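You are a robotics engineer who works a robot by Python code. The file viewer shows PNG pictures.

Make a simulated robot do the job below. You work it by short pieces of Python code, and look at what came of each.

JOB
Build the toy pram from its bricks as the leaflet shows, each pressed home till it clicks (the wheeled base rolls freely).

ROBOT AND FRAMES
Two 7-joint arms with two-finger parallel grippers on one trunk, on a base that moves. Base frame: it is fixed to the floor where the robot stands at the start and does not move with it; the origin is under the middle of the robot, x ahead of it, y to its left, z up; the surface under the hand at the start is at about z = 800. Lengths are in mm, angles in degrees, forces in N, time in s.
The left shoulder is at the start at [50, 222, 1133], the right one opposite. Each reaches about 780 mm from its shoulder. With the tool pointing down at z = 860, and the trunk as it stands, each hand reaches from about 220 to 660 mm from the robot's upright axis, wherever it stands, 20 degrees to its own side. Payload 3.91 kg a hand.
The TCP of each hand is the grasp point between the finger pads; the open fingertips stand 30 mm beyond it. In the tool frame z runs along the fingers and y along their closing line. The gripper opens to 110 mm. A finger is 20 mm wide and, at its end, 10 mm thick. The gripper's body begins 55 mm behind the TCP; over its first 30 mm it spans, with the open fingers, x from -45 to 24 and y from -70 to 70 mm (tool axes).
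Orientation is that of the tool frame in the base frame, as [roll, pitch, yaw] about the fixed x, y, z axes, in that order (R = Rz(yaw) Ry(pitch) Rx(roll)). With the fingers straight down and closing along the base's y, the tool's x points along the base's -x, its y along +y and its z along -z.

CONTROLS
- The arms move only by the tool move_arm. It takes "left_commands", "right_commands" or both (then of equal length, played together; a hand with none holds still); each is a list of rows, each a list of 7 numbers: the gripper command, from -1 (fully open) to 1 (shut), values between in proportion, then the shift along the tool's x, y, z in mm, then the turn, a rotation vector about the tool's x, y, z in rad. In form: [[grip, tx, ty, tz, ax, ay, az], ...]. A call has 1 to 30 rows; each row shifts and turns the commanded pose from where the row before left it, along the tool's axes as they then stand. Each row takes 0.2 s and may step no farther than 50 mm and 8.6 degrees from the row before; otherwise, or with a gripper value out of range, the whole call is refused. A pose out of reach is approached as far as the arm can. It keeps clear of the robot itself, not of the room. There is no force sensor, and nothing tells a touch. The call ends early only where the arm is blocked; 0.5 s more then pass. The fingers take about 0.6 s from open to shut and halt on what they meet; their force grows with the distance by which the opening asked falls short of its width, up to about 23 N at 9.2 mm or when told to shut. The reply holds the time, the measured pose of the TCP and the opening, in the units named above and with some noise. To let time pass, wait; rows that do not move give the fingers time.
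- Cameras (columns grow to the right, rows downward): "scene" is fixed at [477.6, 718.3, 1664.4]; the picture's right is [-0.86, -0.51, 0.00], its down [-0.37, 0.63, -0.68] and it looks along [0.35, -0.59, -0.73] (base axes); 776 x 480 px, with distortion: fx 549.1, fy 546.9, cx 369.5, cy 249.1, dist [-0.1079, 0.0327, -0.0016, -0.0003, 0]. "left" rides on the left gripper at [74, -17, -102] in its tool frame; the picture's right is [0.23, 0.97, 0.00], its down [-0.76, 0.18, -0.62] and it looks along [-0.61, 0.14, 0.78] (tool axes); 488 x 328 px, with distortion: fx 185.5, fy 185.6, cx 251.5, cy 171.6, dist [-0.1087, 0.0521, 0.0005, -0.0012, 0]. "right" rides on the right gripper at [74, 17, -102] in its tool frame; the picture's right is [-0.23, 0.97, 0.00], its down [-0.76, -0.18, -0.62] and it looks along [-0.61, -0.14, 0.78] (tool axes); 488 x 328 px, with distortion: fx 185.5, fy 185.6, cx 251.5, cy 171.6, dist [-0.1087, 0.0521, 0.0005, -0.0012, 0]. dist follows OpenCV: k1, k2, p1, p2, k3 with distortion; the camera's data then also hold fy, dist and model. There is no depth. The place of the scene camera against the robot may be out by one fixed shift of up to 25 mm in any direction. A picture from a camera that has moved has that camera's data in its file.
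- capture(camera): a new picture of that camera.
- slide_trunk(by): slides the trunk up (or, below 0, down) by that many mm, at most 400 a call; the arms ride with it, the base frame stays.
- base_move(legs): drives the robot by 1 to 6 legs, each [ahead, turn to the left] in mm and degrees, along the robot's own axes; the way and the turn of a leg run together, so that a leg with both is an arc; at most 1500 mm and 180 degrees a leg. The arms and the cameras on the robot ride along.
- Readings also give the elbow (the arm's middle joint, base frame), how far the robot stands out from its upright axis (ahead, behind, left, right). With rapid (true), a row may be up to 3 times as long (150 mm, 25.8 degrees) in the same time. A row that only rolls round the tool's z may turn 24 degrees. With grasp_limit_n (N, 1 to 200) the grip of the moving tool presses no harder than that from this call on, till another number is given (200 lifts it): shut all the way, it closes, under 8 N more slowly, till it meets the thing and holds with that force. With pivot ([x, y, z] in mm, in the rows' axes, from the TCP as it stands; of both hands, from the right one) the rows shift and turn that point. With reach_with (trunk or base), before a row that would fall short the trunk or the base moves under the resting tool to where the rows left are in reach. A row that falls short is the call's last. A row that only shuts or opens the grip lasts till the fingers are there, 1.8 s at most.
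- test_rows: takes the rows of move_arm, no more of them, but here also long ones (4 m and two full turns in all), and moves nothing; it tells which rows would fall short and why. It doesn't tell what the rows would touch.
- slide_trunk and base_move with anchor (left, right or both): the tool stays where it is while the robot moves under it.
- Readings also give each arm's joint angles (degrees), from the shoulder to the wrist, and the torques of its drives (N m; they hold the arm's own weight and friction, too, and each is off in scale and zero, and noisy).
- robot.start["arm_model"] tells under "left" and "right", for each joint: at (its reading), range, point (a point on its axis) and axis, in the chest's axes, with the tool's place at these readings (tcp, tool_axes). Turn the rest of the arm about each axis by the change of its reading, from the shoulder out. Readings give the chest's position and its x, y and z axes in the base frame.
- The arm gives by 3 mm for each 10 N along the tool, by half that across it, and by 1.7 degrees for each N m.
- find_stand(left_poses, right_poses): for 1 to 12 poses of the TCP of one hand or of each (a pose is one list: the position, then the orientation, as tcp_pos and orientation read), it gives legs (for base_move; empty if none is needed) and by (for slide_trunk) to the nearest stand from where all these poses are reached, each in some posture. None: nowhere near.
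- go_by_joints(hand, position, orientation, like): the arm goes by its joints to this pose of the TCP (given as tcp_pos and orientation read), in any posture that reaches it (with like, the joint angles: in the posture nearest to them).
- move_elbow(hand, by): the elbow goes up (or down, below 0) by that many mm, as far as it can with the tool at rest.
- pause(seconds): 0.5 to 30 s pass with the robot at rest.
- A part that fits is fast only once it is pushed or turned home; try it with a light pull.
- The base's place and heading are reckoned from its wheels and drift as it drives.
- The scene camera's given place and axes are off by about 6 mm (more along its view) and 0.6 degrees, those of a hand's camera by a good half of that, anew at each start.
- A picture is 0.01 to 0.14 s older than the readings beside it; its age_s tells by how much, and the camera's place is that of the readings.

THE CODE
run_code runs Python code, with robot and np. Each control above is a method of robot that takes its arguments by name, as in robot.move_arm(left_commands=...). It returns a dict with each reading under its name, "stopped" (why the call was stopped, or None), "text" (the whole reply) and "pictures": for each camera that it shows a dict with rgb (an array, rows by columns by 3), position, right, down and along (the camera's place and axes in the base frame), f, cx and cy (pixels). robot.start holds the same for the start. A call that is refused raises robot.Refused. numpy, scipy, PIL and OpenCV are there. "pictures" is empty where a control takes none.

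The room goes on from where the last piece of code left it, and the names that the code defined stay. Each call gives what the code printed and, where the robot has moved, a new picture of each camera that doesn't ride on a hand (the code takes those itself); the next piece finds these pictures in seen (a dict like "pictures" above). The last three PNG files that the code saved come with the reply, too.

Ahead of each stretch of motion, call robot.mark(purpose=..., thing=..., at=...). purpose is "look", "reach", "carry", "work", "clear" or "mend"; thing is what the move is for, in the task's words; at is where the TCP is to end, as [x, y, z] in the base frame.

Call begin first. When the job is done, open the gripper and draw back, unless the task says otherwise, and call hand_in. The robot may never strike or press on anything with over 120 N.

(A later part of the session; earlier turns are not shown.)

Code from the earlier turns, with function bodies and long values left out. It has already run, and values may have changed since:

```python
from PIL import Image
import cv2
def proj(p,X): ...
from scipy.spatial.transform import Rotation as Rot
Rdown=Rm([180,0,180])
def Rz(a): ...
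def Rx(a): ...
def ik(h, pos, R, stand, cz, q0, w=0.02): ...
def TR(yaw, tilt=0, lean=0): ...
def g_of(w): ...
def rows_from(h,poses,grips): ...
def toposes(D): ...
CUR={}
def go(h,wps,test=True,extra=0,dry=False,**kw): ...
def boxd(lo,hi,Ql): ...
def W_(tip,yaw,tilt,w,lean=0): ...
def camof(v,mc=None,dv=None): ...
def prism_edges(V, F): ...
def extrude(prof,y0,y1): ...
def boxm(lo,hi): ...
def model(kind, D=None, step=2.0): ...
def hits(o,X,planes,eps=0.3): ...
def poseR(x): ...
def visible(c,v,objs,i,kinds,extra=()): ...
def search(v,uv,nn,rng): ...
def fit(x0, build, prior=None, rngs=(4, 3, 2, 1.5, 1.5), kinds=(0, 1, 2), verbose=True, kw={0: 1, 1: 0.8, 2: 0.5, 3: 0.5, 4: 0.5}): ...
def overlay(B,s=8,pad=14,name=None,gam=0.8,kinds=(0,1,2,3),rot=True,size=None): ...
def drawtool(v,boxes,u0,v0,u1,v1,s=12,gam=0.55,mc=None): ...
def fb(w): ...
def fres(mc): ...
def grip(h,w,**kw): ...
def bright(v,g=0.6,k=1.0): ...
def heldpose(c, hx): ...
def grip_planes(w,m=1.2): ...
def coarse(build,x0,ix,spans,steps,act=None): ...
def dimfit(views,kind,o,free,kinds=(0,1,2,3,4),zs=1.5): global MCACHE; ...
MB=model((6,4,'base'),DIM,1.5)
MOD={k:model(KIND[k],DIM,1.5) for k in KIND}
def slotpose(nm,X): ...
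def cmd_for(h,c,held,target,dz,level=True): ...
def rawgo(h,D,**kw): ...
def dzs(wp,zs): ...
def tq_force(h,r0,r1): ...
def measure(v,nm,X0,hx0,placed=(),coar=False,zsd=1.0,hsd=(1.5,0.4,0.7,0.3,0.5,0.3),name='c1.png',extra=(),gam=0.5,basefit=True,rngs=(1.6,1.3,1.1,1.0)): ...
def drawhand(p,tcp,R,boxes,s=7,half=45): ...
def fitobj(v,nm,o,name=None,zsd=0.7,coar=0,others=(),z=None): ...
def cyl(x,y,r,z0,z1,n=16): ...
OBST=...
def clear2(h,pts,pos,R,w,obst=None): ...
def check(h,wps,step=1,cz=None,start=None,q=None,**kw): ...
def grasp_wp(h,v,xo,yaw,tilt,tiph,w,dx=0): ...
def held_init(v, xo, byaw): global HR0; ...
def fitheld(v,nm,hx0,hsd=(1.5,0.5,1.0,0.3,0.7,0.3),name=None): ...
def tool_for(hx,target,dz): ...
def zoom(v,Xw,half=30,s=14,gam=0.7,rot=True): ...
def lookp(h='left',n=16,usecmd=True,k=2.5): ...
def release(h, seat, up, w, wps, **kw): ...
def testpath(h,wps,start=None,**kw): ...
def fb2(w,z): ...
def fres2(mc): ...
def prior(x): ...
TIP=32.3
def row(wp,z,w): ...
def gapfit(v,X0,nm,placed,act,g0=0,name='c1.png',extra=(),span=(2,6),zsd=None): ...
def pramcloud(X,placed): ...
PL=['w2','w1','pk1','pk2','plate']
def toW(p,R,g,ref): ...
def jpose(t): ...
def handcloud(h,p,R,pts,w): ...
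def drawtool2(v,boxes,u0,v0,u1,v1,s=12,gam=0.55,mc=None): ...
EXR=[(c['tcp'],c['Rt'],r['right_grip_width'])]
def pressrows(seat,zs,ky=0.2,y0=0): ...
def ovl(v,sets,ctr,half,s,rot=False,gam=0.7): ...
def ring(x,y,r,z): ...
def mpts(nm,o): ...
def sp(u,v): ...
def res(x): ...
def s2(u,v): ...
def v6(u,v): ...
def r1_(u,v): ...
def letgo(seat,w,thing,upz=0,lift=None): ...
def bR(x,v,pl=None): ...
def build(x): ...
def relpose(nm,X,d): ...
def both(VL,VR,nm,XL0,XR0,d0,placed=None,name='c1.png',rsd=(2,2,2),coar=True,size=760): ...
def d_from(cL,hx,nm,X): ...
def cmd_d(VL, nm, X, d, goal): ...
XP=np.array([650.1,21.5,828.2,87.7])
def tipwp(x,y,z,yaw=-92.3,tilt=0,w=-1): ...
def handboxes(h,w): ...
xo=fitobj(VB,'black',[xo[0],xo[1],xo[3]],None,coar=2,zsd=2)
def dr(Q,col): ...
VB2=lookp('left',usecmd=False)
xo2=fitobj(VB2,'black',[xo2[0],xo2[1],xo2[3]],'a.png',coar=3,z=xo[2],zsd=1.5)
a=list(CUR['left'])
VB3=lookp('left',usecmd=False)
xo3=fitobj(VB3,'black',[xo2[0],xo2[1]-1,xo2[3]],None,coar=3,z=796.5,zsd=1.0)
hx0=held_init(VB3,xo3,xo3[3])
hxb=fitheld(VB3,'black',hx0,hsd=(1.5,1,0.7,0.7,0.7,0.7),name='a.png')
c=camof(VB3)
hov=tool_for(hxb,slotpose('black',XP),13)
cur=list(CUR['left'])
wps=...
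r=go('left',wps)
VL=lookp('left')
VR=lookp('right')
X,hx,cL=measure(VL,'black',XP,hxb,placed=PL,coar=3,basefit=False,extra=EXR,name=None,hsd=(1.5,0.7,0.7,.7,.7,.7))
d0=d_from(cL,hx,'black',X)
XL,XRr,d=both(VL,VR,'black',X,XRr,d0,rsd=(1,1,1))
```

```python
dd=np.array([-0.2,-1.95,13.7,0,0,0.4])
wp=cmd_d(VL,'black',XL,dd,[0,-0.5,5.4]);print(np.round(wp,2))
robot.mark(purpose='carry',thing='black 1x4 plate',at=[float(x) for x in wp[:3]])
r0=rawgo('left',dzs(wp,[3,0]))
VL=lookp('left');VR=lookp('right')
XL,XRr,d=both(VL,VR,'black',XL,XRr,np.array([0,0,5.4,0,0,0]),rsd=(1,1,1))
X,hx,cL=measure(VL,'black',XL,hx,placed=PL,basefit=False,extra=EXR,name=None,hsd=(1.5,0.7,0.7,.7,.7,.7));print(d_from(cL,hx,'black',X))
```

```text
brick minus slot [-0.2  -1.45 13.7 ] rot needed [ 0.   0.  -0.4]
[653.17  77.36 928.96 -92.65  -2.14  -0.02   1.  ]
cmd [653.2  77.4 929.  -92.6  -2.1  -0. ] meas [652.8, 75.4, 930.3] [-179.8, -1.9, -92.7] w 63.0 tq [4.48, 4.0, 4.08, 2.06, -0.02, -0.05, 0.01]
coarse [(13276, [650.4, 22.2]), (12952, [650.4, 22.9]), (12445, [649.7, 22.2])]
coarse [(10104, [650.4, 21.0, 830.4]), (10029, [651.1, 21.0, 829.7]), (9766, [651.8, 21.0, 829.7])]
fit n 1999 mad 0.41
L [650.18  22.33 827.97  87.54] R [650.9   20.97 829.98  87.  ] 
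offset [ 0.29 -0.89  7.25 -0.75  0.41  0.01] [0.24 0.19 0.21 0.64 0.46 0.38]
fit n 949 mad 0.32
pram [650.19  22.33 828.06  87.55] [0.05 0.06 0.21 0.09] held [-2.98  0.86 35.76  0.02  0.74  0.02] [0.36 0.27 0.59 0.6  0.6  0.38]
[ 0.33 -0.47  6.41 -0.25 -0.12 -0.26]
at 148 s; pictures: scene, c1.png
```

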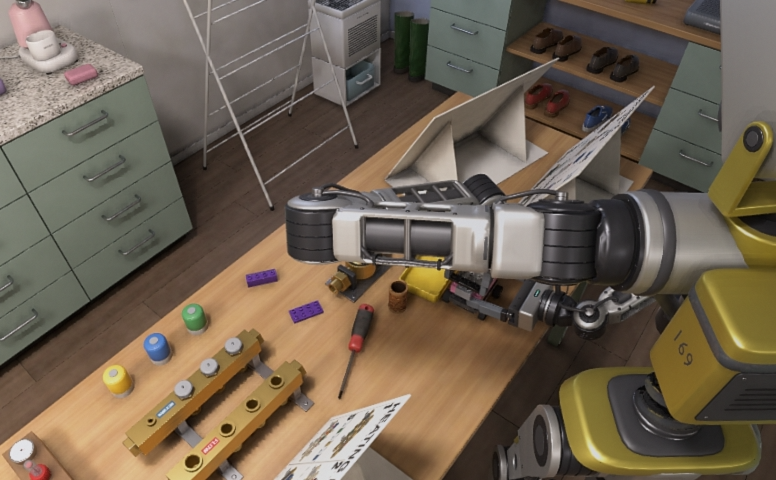

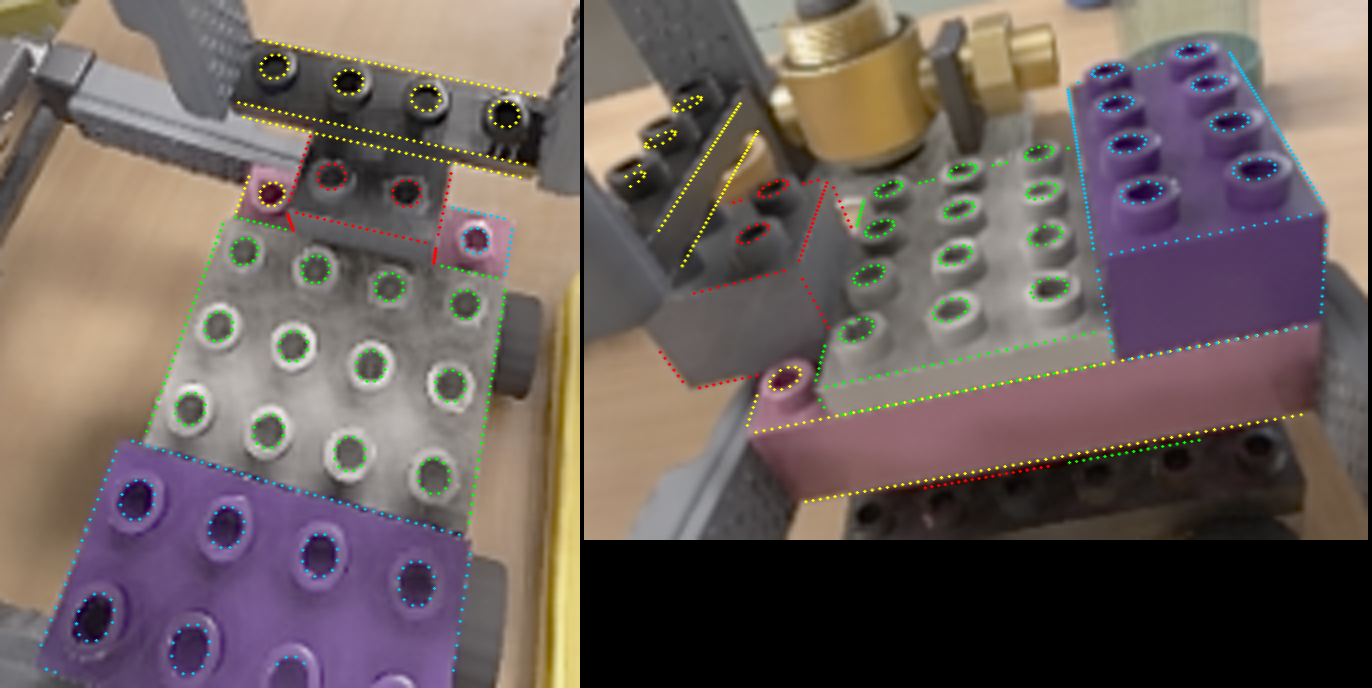

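```python
seat=list(CUR['left']);seat[0]-=0.3;seat[1]+=0.6;seat[2]-=6.9
robot.mark(purpose='work',thing='black 1x4 plate (press home)',at=[float(x) for x in seat[:3]])
r1=rawgo('left',pressrows(seat,[3.5,1,-2,-5],ky=0.0))
print('F left',tq_force('left',r0,r1).round(1),'F right',tq_force('right',r0,r1).round(1),r1['right_tcp_pos'],r1['right_orientation'])
VL=lookp('left',usecmd=False);VR=lookp('right')
XL2,XR2,d=both(VL,VR,'black',XL,XRr,np.array([0,0,1.2,0,0,0]),rsd=(3,2,1))
Image.fromarray(np.hstack([zoom(VR,slotpose('black',XRr)[0]+[-10,-8,-6],36,10,0.45,rot=False),zoom(VL,slotpose('black',XL2)[0],45,8,0.45)])).save('a.png')
```

```text
cmd [652.9  78.  917.1 -92.6  -2.1  -0. ] meas [652.5, 77.3, 920.3] [-179.6, -1.7, -92.6] w 63.0 tq [4.23, 3.17, 3.59, 1.46, -0.32, -0.76, 0.0]
F left [-0.4 -2.8 -5.5] F right [-0.5  3.6 -0.2] [612.8, 19.8, 859.8] [177.3, -79.9, -0.2]
coarse [(7454, [650.3, 20.3]), (7099, [651.0, 21.0]), (7036, [651.0, 20.3])]
coarse [(7803, [650.9, 19.6, 830.0]), (7697, [649.5, 19.6, 830.7]), (7690, [650.2, 19.6, 830.7])]
fit n 1908 mad 0.45
L [650.36  19.47 827.65  87.26] R [651.06  18.81 829.78  87.21] 
offset [0.14 2.59 0.25 0.11 0.09 0.1 ] [0.29 0.23 0.27 0.95 0.59 0.46]
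at 149 s; pictures: scene, c1.png, a.png
```

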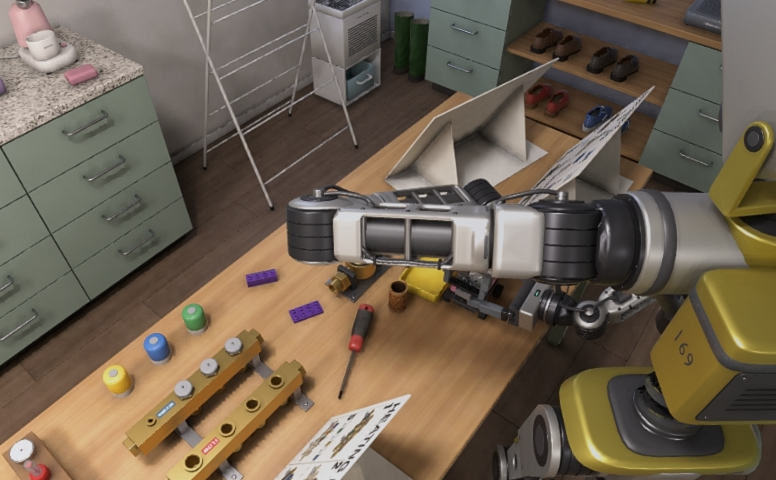

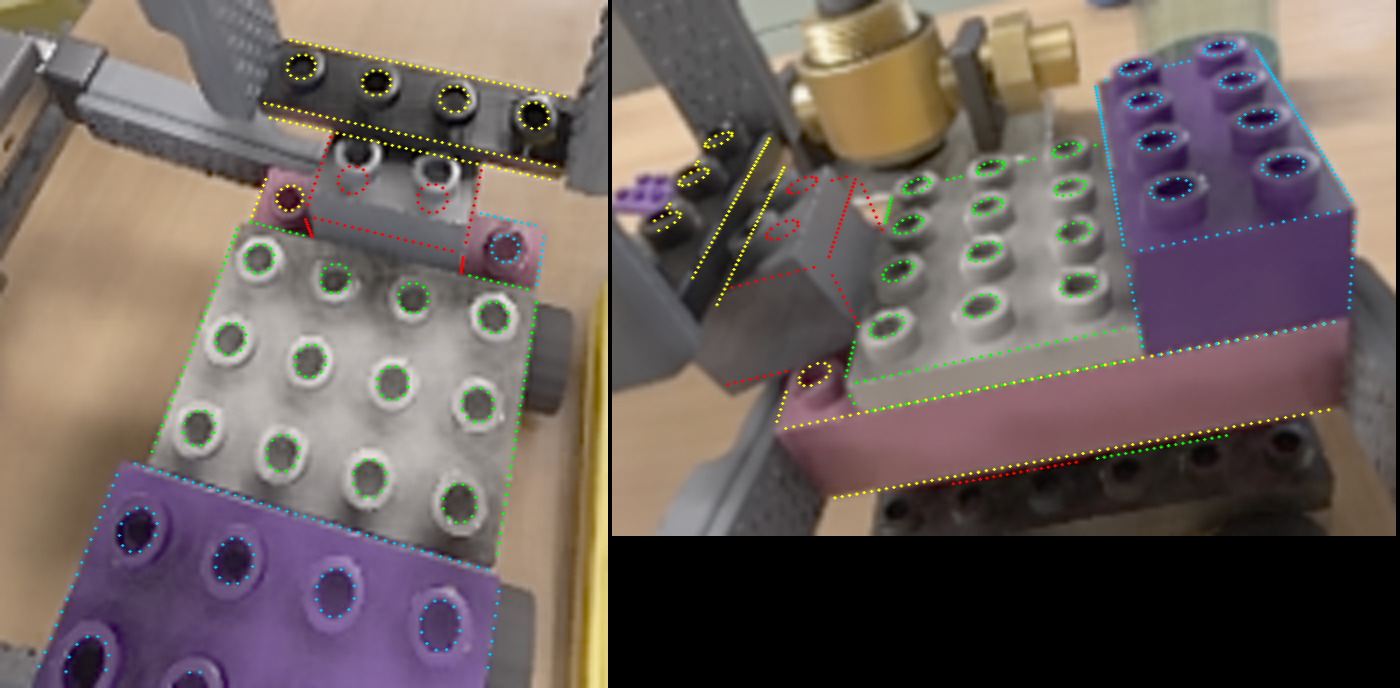

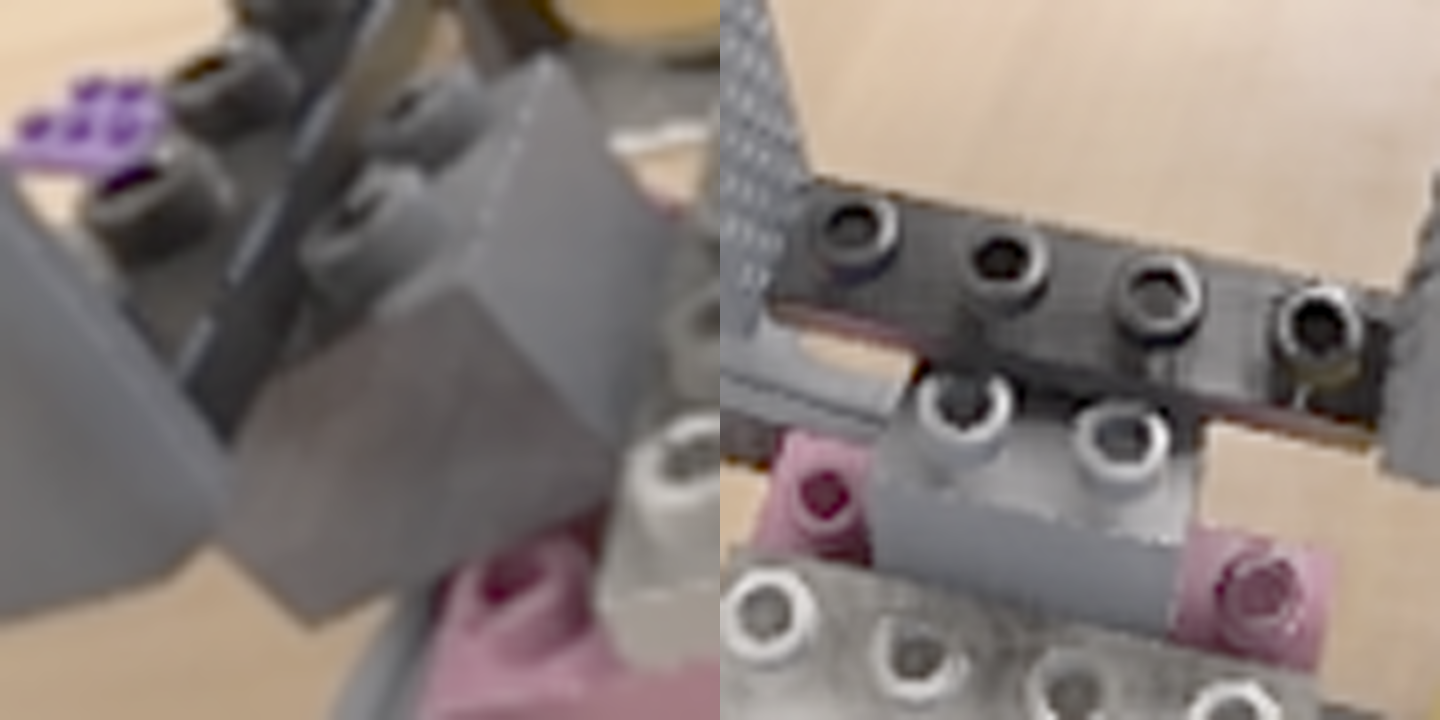

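```python
def two(VL,VR,XL0,XR0,dg0,db0,name='c1.png',gsd=(1,2,2,6,2,2),bsd=(1,2,2,2,1.5,1),co=None,size=760,nb=True):
    placed=[p for p in PL if p not in('grey','black')]
    cl,cr=camof(VL),camof(VR);exl=[(cr['tcp'],cr['Rt'],VR['w'])];exr=[(cl['tcp'],cl['Rt'],VL['w'])]
    def build(x):
        out=[]
        for v,c,X,ex in [(VL,cl,x[:4],exl),(VR,cr,x[4:8],exr)]:
            objs=[(MB,X[:3]-[0,0,10],Rz(X[3]))]+[(MOD[p],)+slotpose(p,X) for p in placed]+[(MOD['grey'],)+relpose('grey',X,x[8:14])]+([(MOD['black'],)+relpose('black',X,x[14:20])] if nb else [])
            out.append((v,c,objs,list(range(1,len(objs))),ex))
        return out
    x0=np.r_[XL0,XR0,dg0,db0];n=len(placed)
    x0=coarse(lambda x:build(x)[:1],x0,[0,1],[2,6],[.7,.7],act=list(range(1,n+1)));x0=coarse(lambda x:build(x)[1:],x0,[4,5,6],[1.4,6,0.7],[.7,.7,.7],act=list(range(1,n+1)))
    if co: x0=coarse(build,x0,[9,10,11],co,[.8,.8,2],act=[n+1])
    if co and nb: x0=coarse(build,x0,[15,16],[3,3],[.6,.6],act=[n+2])
    p0=x0.copy()
    x,sd=fit(x0,build,lambda x:np.r_[(x[8:14]-p0[8:14])/np.array(gsd),(x[14:20]-p0[14:20])/np.array(bsd),(x[2]-XL0[2])/1.0],rngs=(1.6,1.3,1.1,1.0))
    print('L',x[:4].round(2),'R',x[4:8].round(2),'\ngrey',x[8:14].round(2),sd[8:14].round(2),'\nblack',x[14:].round(2),sd[14:].round(2))
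    if name:
        B=[(v,c,o,a[-3:],e) for v,c,o,a,e in build(x)];B=[(v,c,o,[5]+a[1:] if nb else [5,a[-1]],e) for v,c,o,a,e in B]
        a=overlay(B[:1],size=size,kinds=(0,1,2,4),gam=0.45,pad=10);b=overlay(B[1:],size=size+100,kinds=(0,1,2,4),gam=0.45,pad=10,rot=False)
        H=max(len(a),len(b));Image.fromarray(np.hstack([np.pad(t,((0,H-len(t)),(0,0),(0,0))) for t in (a,b)])).save(name)
    return x[:4],x[4:8],x[8:14],x[14:]
XL2,XR2,dg,db=two(VL,VR,XL2,XR2,np.array([0,0,0,-14,0,0.]),np.array([0,2.6,0.3,0,0,0]),co=[3.2,3.2,6])
print(r0['right_tcp_pos'],r1['right_tcp_pos'],VR['raw'][0]);print(r0['right_joint torques'],r1['right_joint torques']);print(r0['left_joint torques'],r1['left_joint torques'])
```

```text
coarse [(9551, [650.5, 19.8]), (9538, [650.5, 19.1]), (8061, [649.8, 19.1])]
coarse [(9336, [650.4, 18.4, 830.5]), (9097, [651.1, 18.4, 829.8]), (8989, [651.8, 18.4, 829.8])]
coarse [(1865, [1.6, -0.0, -8.0]), (1845, [0.8, -0.0, -10.0]), (1819, [-0.0, -0.8, -12.0])]
coarse [(3782, [2.0, 1.5]), (3695, [2.0, 0.9]), (3663, [2.6, 0.3])]
fit n 2001 mad 0.4
L [650.33  19.46 827.46  87.25] R [651.07  18.82 829.76  87.29] 
grey [ -0.1    0.35   0.03 -10.99   0.38   0.35] [0.27 0.32 0.23 0.83 0.64 0.54] 
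black [ 0.37  1.92  1.5  -2.49  0.12  0.27] [0.23 0.19 0.2  0.68 0.48 0.4 ]
[612.4, 22.1, 859.9] [612.8, 19.8, 859.8] [[613.01  19.37 860.28]
 [612.8   19.8  859.8 ]
 [610.98  23.06 860.21]]
[9.35, -3.94, 4.38, 3.27, -0.58, -0.33, -0.05] [7.6, -5.57, 4.0, 4.68, -0.65, 0.38, 0.01]
[4.48, 4.0, 4.08, 2.06, -0.02, -0.05, 0.01] [4.23, 3.17, 3.59, 1.46, -0.32, -0.76, 0.0]
at 149 s; pictures: c1.png
```

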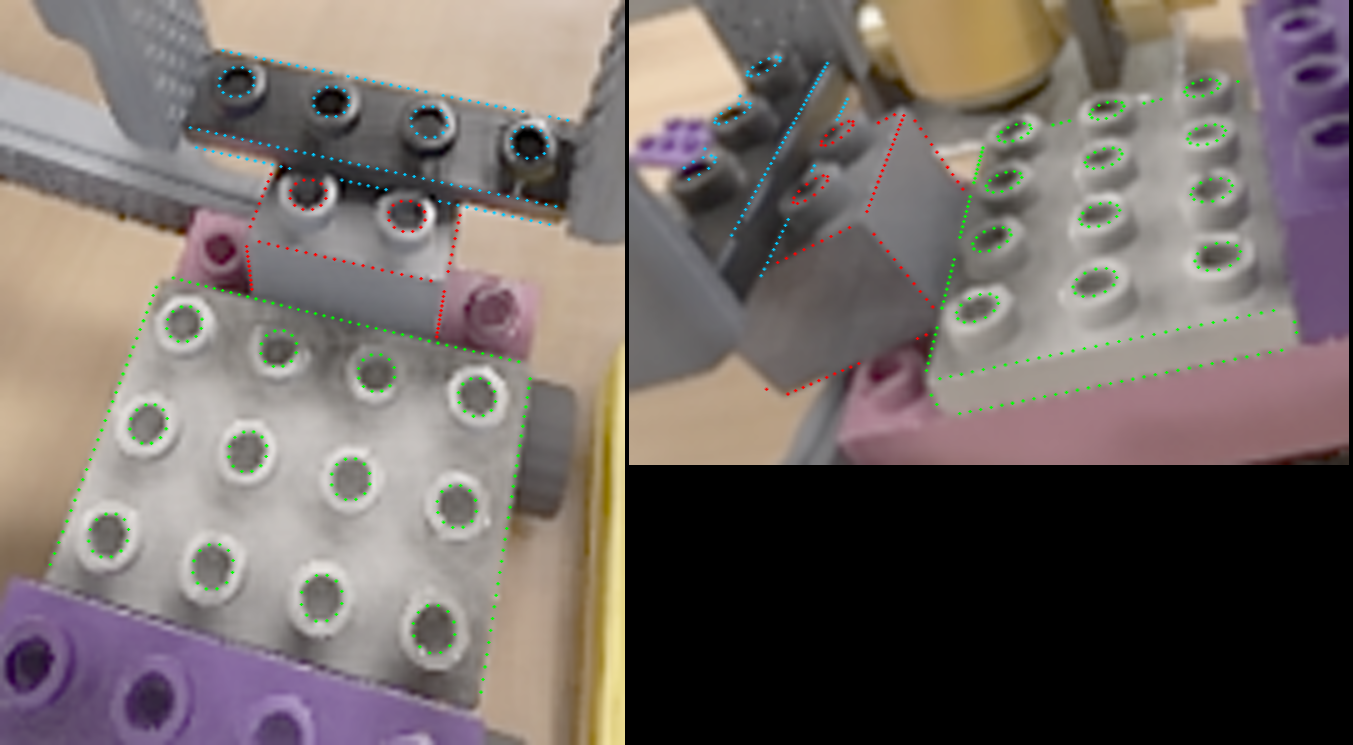

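```python
print(VL['raw'][0],[Rot.from_matrix(R_@(Rz(180)@Rdown).T).as_euler('ZYX',degrees=True).round(2) for R_ in VL['raw'][1]])
hxn=fitheld(VL,'black',hx,hsd=(2,1,2,1,3,1),name=None)
pl=[p for p in PL if p!='grey']
Xn,hxn,cL=measure(VL,'black',XL2,hxn,placed=pl,basefit=False,extra=EXR,name=None,hsd=(1.5,0.7,1.5,.7,2,.7),zsd=3);print(d_from(cL,hxn,'black',Xn))
cr=camof(VR)
t,R=relpose('grey',XR2,dg)
for nm_,p in [('near edge, at pink end',[0,16,0]),('near outer corner',[-16,16,0]),('near outer corner b',[-16,-16,0]),('x',[16,16,0])]:
    Q=t+R@np.array(p,float);print(nm_,Q.round(1),((Q-cr['tcp'])@cr['Rt']).round(1))
im=drawtool2(VR,handboxes('right',95.1)[4:8],150,70,250,190,s=9,gam=0.45)
Image.fromarray(im).save('a.png')
Image.fromarray(zoom(VL,slotpose('grey',XL2)[0]+[-22,5,2],28,16,0.5)).save('b.png')
```

```text
[[654.48  77.56 921.22]
 [652.5   77.3  920.3 ]] [array([-92.82,  -1.69,   0.49]), array([-92.6,  -1.7,   0.4])]
fit n 203 mad 0.28
held [-2.55  0.81 35.23 -0.07  1.99 -0.02] [0.7  0.3  1.09 0.83 1.11 0.51] from [-2.98  0.86 35.76  0.02  0.74  0.02]
fit n 860 mad 0.32
pram [650.33  19.44 827.45  87.21] [0.06 0.05 0.2  0.09] held [-2.34  0.77 34.92 -0.09  2.3  -0.06] [0.58 0.26 0.91 0.59 0.98 0.39]
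[-0.    3.38 -0.97 -1.53 -0.28  0.14]
near edge, at pink end [669.2  66.5 869.9] [ 19.6 -48.2  52.2]
near outer corner [669.9  82.1 866.9] [ 16.6 -63.9  52.6]
near outer corner b [637.9  83.5 866.8] [ 11.  -63.8  21.1]
x [668.6  50.8 873. ] [ 22.5 -32.5  51.7]
at 149 s; pictures: a.png, b.png
```

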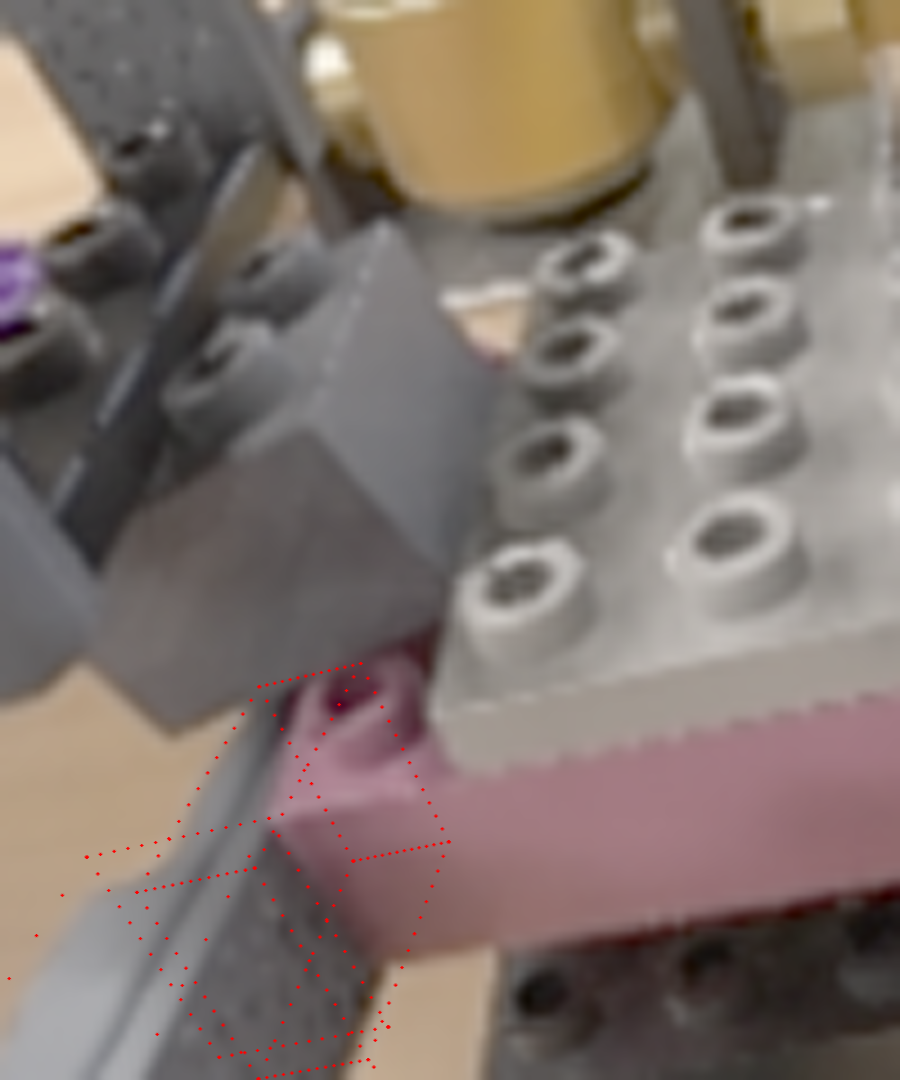

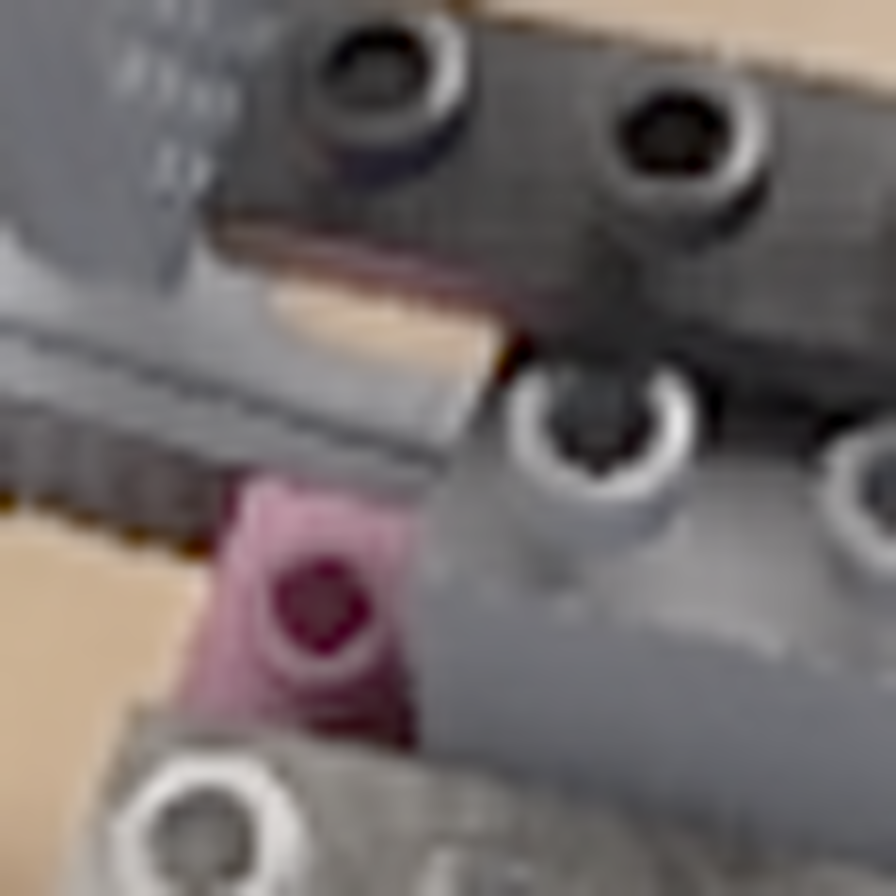

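```python
robot.mark(purpose='mend',thing='grey 2x2 brick (rock it back upright)',at=[652.9,74,921])
a=list(CUR['left']);P0=list(a)
rows_=[[a[0],a[1]-2,a[2]+0.7]+a[3:],[a[0],a[1]-4.2,a[2]+1.5]+a[3:]]
r2=rawgo('left',rows_)
print('F left',tq_force('left',r0,r2).round(1),'F right',tq_force('right',r0,r2).round(1),r2['right_tcp_pos'],r2['right_orientation'])
VL=lookp('left',usecmd=False);VR=lookp('right')
XL3,XR3,dg,db=two(VL,VR,XL2,XR2,np.array([0,0,0.5,-6,0,0.]),np.array([0,1,1.5,0,0,0]),co=[1.6,1.6,6])
Image.fromarray(np.hstack([zoom(VR,slotpose('black',XRr)[0]+[-10,-8,-6],36,10,0.45,rot=False),zoom(VL,slotpose('black',XL2)[0],45,8,0.45)])).save('a.png')
```

```text
cmd [652.9  73.8 918.6 -92.6  -2.1  -0. ] meas [653.9, 74.4, 921.1] [-179.7, -1.5, -92.7] w 63.0 tq [6.07, 2.37, 4.66, 2.2, -0.36, -1.25, 0.0]
F left [-1.4 -5.3 -1.2] F right [ 1.5  6.  -0.6] [612.0, 18.1, 859.6] [178.4, -80.0, -1.5]
coarse [(9565, [649.7, 17.7]), (8964, [650.4, 17.7]), (7426, [649.7, 17.0])]
coarse [(9172, [649.7, 17.0, 830.5]), (9092, [651.1, 17.0, 829.8]), (8776, [651.1, 17.7, 829.8])]
coarse [(1418, [0.8, 0.5, -12.0]), (1400, [1.6, 0.5, -10.0]), (1318, [0.8, -0.3, -12.0])]
coarse [(3347, [2.2, 0.9]), (3298, [2.8, 0.3]), (3115, [3.4, -0.9])]
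fit n 2002 mad 0.4
L [650.16  17.36 828.29  86.94] R [650.47  17.48 829.89  87.12] 
grey [  0.13  -0.33   0.34 -14.9   -0.19   0.12] [0.23 0.34 0.22 0.88 0.58 0.52] 
black [ 0.32  1.75  1.09 -1.97  0.24  0.44] [0.23 0.2  0.21 0.7  0.51 0.41]
at 150 s; pictures: scene, c1.png, a.png
```

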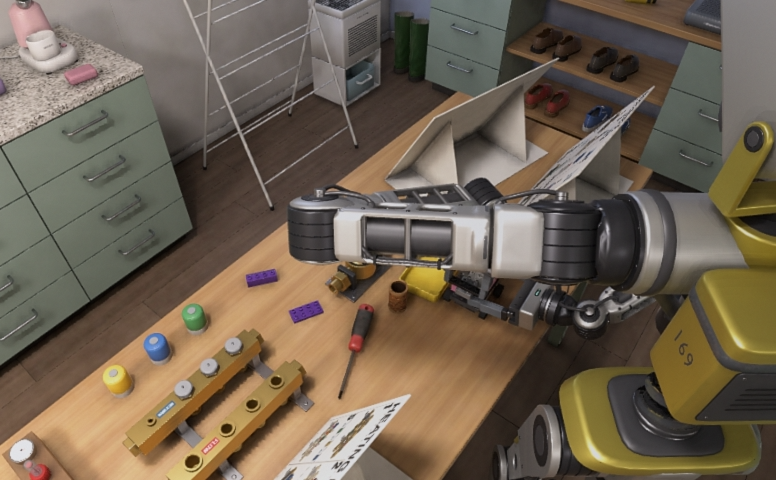

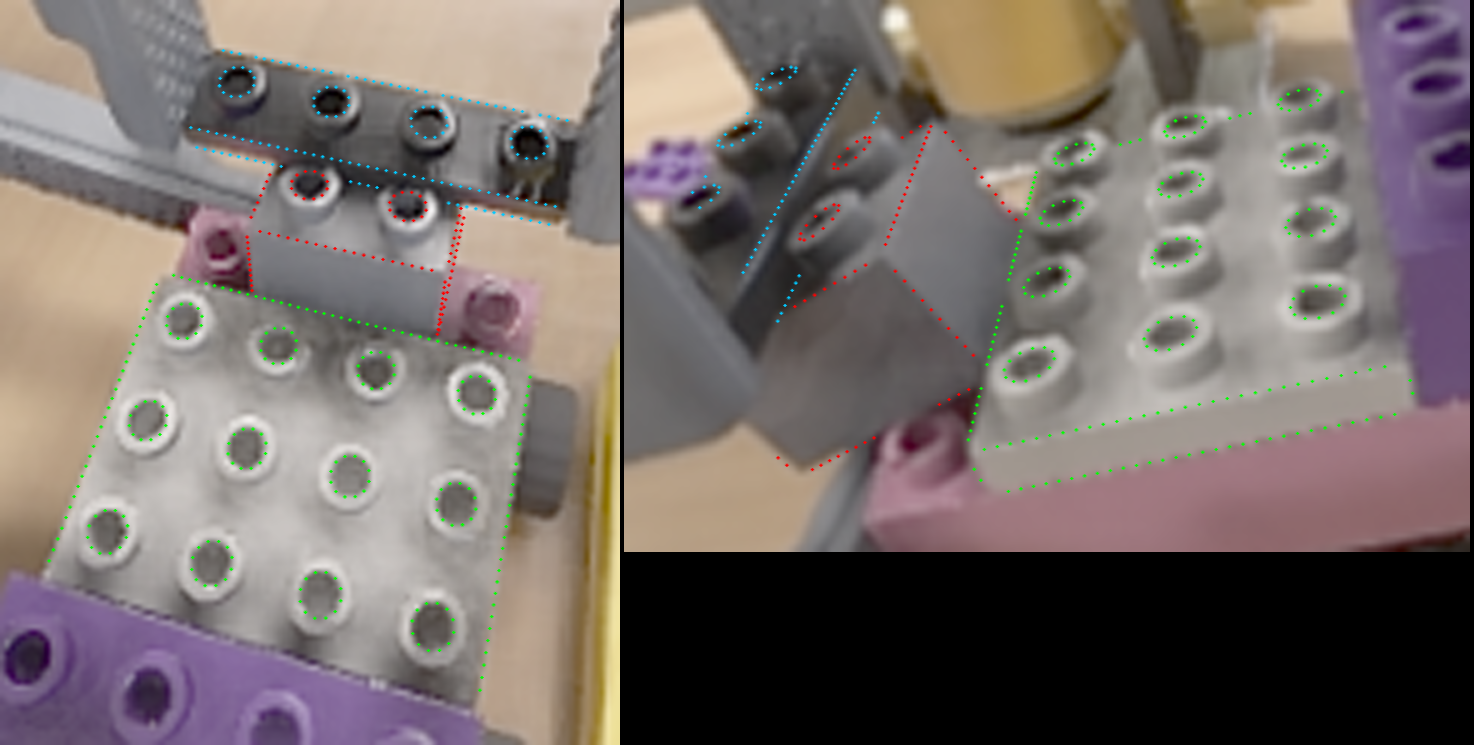

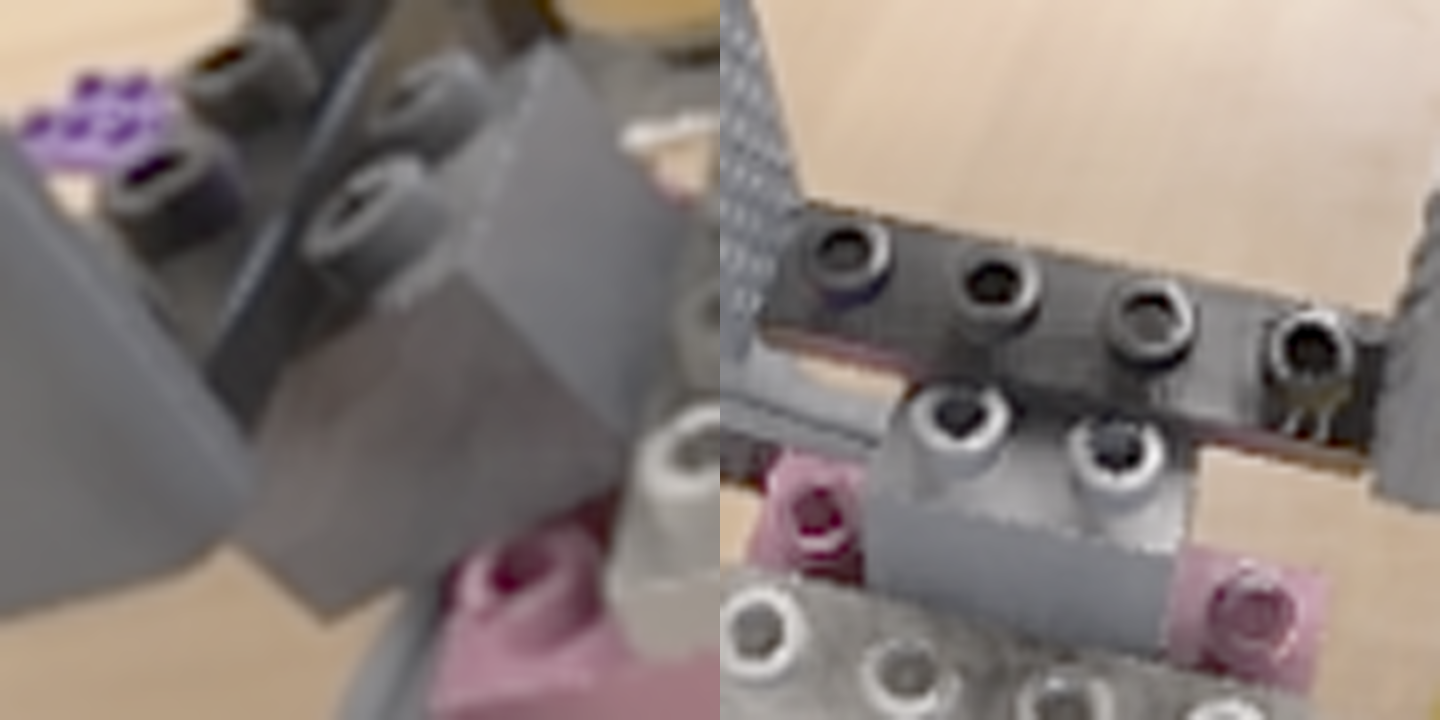

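```python
VLa,VRa=VL,VR
def fr(y,z): return [P0[0],P0[1]+0.1+y,P0[2]+4.2+z]+P0[3:]
robot.mark(purpose='mend',thing='grey 2x2 brick (rock it back upright)',at=[652.9,78,924])
r3=rawgo('left',[fr(1.0,-1.5),fr(1.0,0.8),fr(0.3,2.5)])
print('F left',tq_force('left',r0,r3).round(1),'F right',tq_force('right',r0,r3).round(1),r3['right_tcp_pos'],r3['right_orientation'])
VL=lookp('left',usecmd=False);VR=lookp('right')
XL3,XR3,dg,db=two(VL,VR,XL,XRr,np.array([0,0,1,-10,0,0.]),np.array([0,1,2.5,0,0,0]),co=[1.6,2.4,12],bsd=(1,1,1,1,1,1))
Image.fromarray(np.hstack([zoom(VR,slotpose('black',XR3)[0]+[-10,-8,-6],36,10,0.45,rot=False),zoom(VL,slotpose('black',XL3)[0],45,8,0.45)])).save('a.png')
Xn,hxn,cL=measure(VL,'black',XL3,hxn,placed=pl,basefit=False,extra=EXR,name=None,hsd=(1.5,0.7,0.7,.7,1,.7),zsd=3);print(d_from(cL,hxn,'black',Xn))
```

```text
cmd [652.9  78.4 923.8 -92.6  -2.1  -0. ] meas [653.4, 76.8, 923.8] [-179.7, -1.9, -92.7] w 63.0 tq [5.7, 5.13, 4.49, 3.18, 0.04, -0.16, -0.05]
F left [0.2 2.4 7.9] F right [ 1.   0.3 -0.4] [611.8, 23.2, 860.1] [179.0, -79.8, -1.5]
coarse [(9378, [650.3, 21.2]), (8676, [649.6, 21.2]), (7356, [650.3, 20.5])]
coarse [(9091, [650.9, 20.6, 830.0]), (9009, [649.5, 20.6, 830.7]), (8770, [650.9, 21.3, 830.0])]
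coarse [(1710, [0.8, 1.0, -8.0]), (1665, [1.6, 1.0, -6.0]), (1658, [0.8, 1.0, -6.0])]
coarse [(3684, [-0.2, 3.7]), (3638, [-0.2, 4.3]), (3510, [-0.8, 4.9])]
fit n 2015 mad 0.41
L [650.21  21.   828.75  87.53] R [650.29  21.04 830.04  87.25] 
grey [-0.12 -0.12  0.93 -8.58  0.57  0.07] [0.24 0.35 0.21 0.86 0.52 0.6 ] 
black [ 0.48 -0.54  3.79 -1.42  0.11 -0.13] [0.22 0.19 0.19 0.6  0.43 0.38]
fit n 888 mad 0.34
pram [650.25  20.99 829.05  87.57] [0.06 0.05 0.2  0.09] held [-2.29  0.77 34.84 -0.14  2.35 -0.09] [0.37 0.24 0.58 0.59 0.72 0.39]
[ 0.12  0.59  1.33 -1.8   0.   -0.25]
at 151 s; pictures: scene, c1.png, a.png
```

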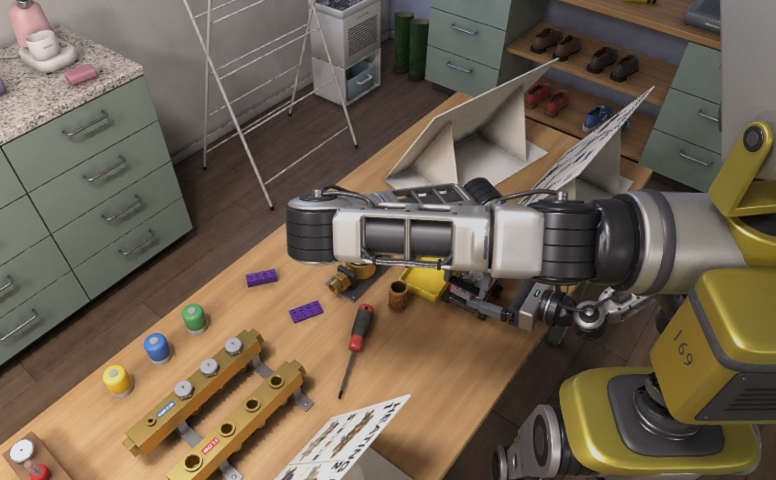

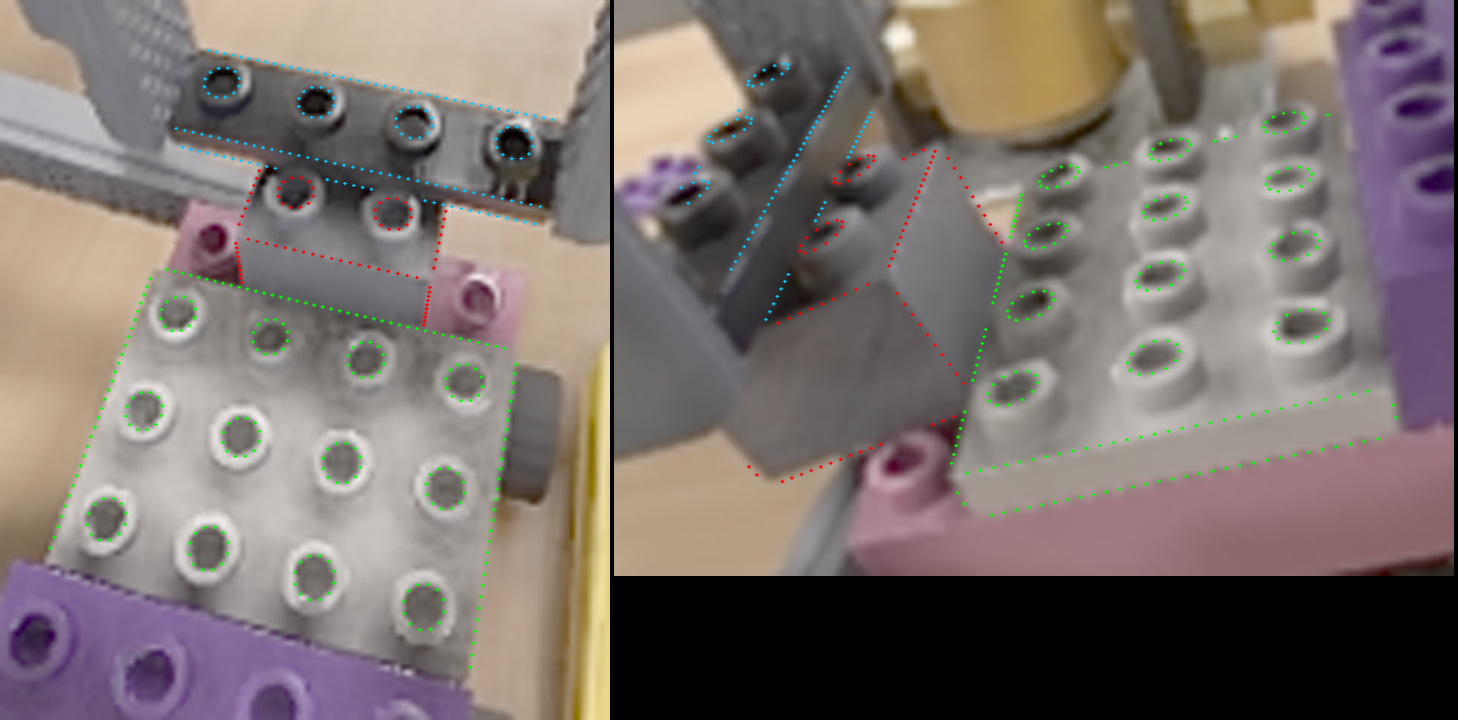

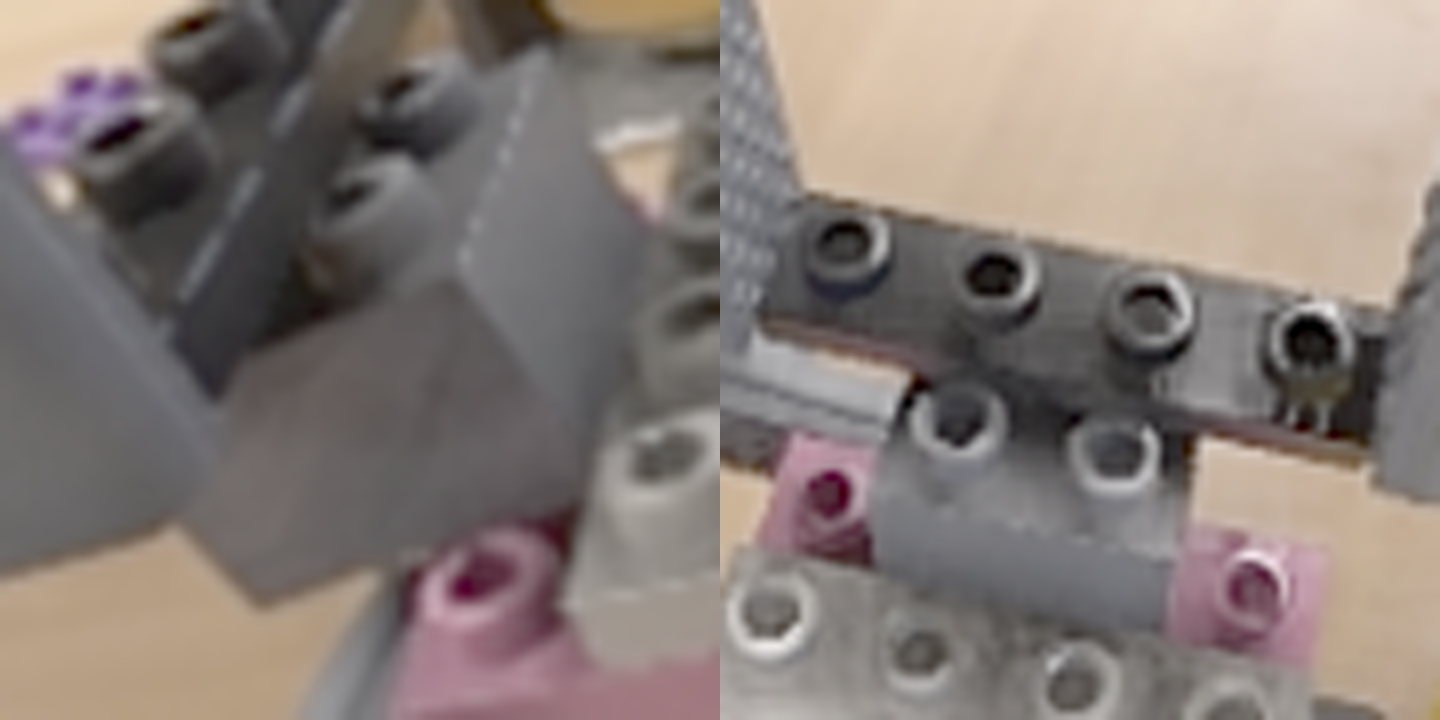

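```python
def pram_pts(X,P): return np.array(X[:3])+np.array(P,float)@Rz(X[3]).T
# rectified view of the plane of the pink layer's handle end (pram x=48), from each camera
def rect(v,X,px,b0=10,b1=75,z0=15,z1=55,s=14,gam=0.5):
    c=camof(v);bs=b1-np.arange(int((b1-b0)*s))/s;zs=z1-np.arange(int((z1-z0)*s))/s
    Z_,B_=np.meshgrid(zs,bs,indexing='ij');P=np.stack([np.full_like(B_,px),B_,Z_],-1)
    uv=proj(c,pram_pts(X,P.reshape(-1,3))).reshape(Z_.shape+(2,)).astype(np.float32)
    im=cv2.remap((255*(v['rgbf']/255)**gam).astype(np.uint8),uv[...,0],uv[...,1],cv2.INTER_CUBIC)
    for b in range(int(np.ceil(b0/8)*8),b1,8):
        for z in [20.9,30.1,35.1,40.1,45.1]: cv2.circle(im,(int((b1-b)*s),int((z1-z)*s)),2,(255,0,0) if z!=40.1 else (0,255,0),-1)
    return im
Image.fromarray(np.vstack([rect(VR,XR3,48),rect(VL,XL3,48)])).save('a.png')
Image.fromarray(np.hstack([zoom(VR,pram_pts(XR3,[50,34,38]),30,12,0.45,rot=False),zoom(VR,pram_pts(XR3,[-50,34,38]),30,12,0.45,rot=False)])).save('b.png')
```

```text
at 151 s; pictures: a.png, b.png
```

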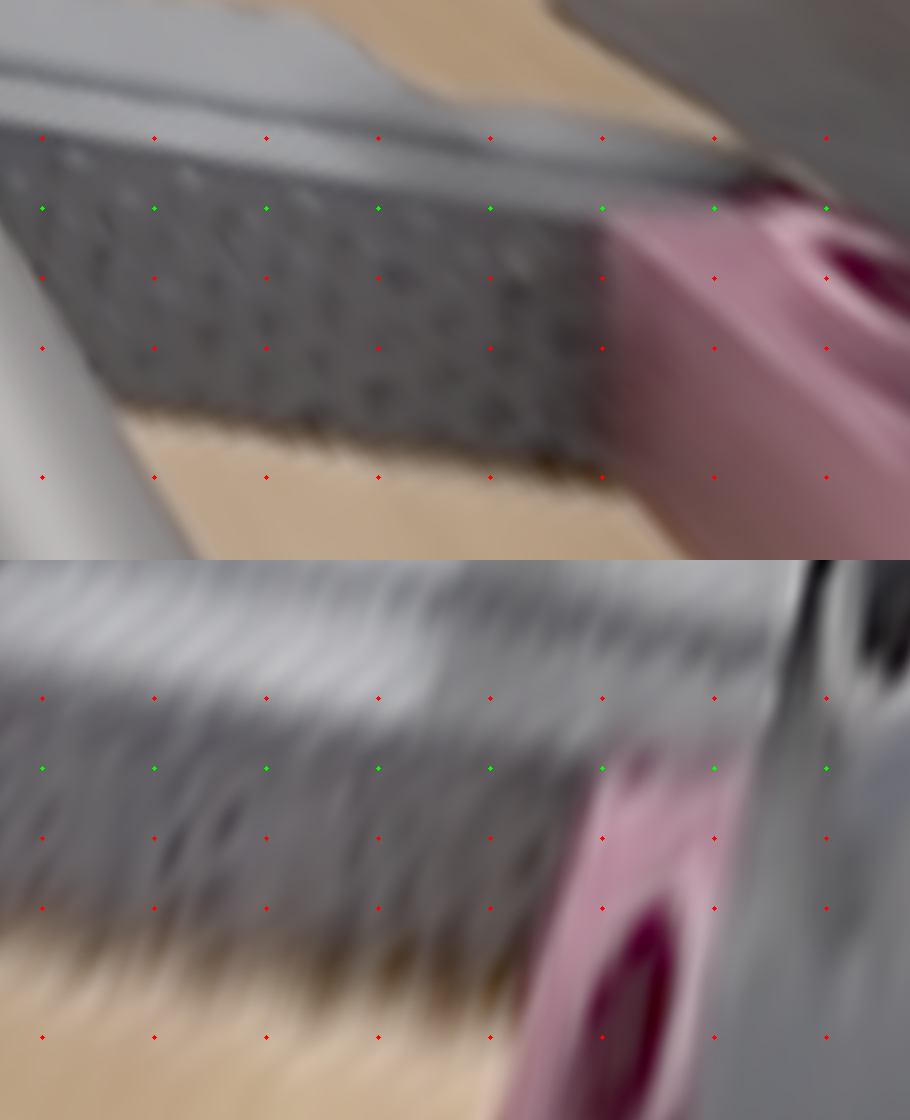

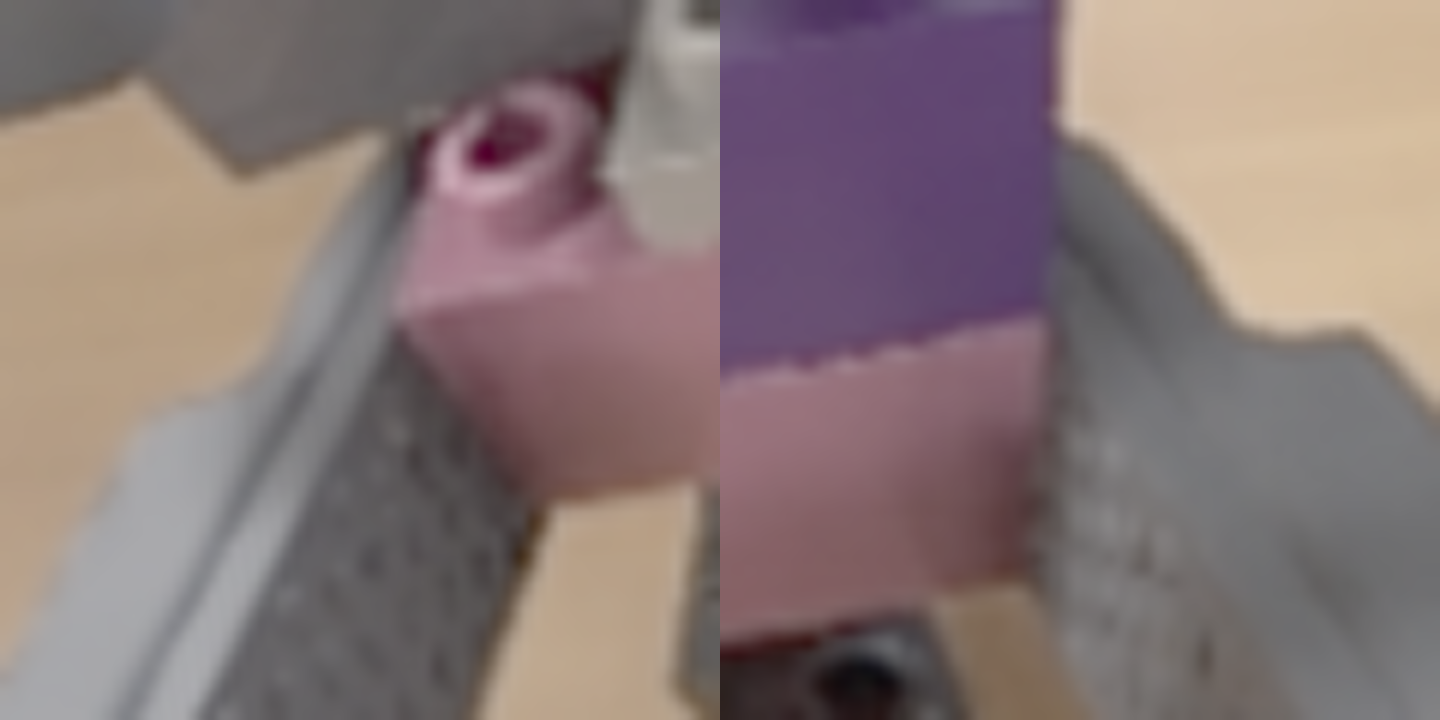

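```python
H0=list(CUR['right']);Rr=TR(*H0[3:6]);print(np.round(H0,2))
def hr(adv,up,w): 
    p=np.array(H0[:3])+Rr[:,2]*adv+[0,0,up];return list(p)+H0[3:6]+[g_of(w) if w>=0 else 1.]
Drows=[hr(0,0,102),hr(0,0,102),hr(6,-1.3,102),hr(18,-1.5,102),hr(25,-1.2,102)]
ps,gs=toposes(np.array(Drows+[hr(25,3.2,102)]));print(robot.test_rows(right_commands=rows_from('right',ps,gs))['text'])
fin=hr(25,3.2,95);q,e,pts=ik('right',fin[:3],Rr,(290.2,160.1,-59.9),1229.6,r3['right_joint angles']);print(np.round(fin,1),q.round())
print(clear2('right',pts,np.array(fin[:3]),Rr,102,{k:v for k,v in OBST.items() if k not in('PRAM','RH')}))
RHc=np.vstack([np.array([[a,b,c_] for a in np.linspace(lo[0],hi[0],8) for b in np.linspace(lo[1],hi[1],12) for c_ in np.linspace(lo[2],hi[2],10)])@Rr.T+fin[:3] for lo,hi in handboxes('right',95)])
for nm_,wp_ in [('black seat',[652.9,76,921,-92.6,-2,0,63]),('black open',[652.9,76,921,-92.6,-2,0,76]),('shift',[644.9,60,922,-92.6,-2,0,63]),('shift+',[660.9,60,922,-92.6,-2,0,63]),('slope',[649,-5,927,-92.3,-10,0,76])]:
    Ql=(RHc-wp_[:3])@TR(*wp_[3:6]);print(nm_,[round(boxd(lo,hi,Ql)) for lo,hi in handboxes('left',wp_[6])+[([-12,-wp_[6]/2-18,-85],[12,wp_[6]/2+18,-55])]])
```

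```text
[610.98  23.06 860.21  -2.25 -80.     0.     1.  ]
every row is in reach
[635.6  22.1 859.1  -2.2 -80.    0.   -0.7] [  49.   -6. -122.   82.  -49.  -51.  -66.]
[('filter', 37), ('tray', 50)]
black seat [44, 104, 97, 114, 16, 31, 29, 54, 58]
black open [44, 104, 97, 114, 14, 35, 25, 57, 54]
shift [29, 92, 91, 108, 15, 29, 26, 54, 42]
shift+ [43, 104, 106, 122, 18, 37, 35, 58, 56]
slope [32, 74, 108, 118, 17, 42, 29, 65, 33]
at 151 s; pictures: scene
```

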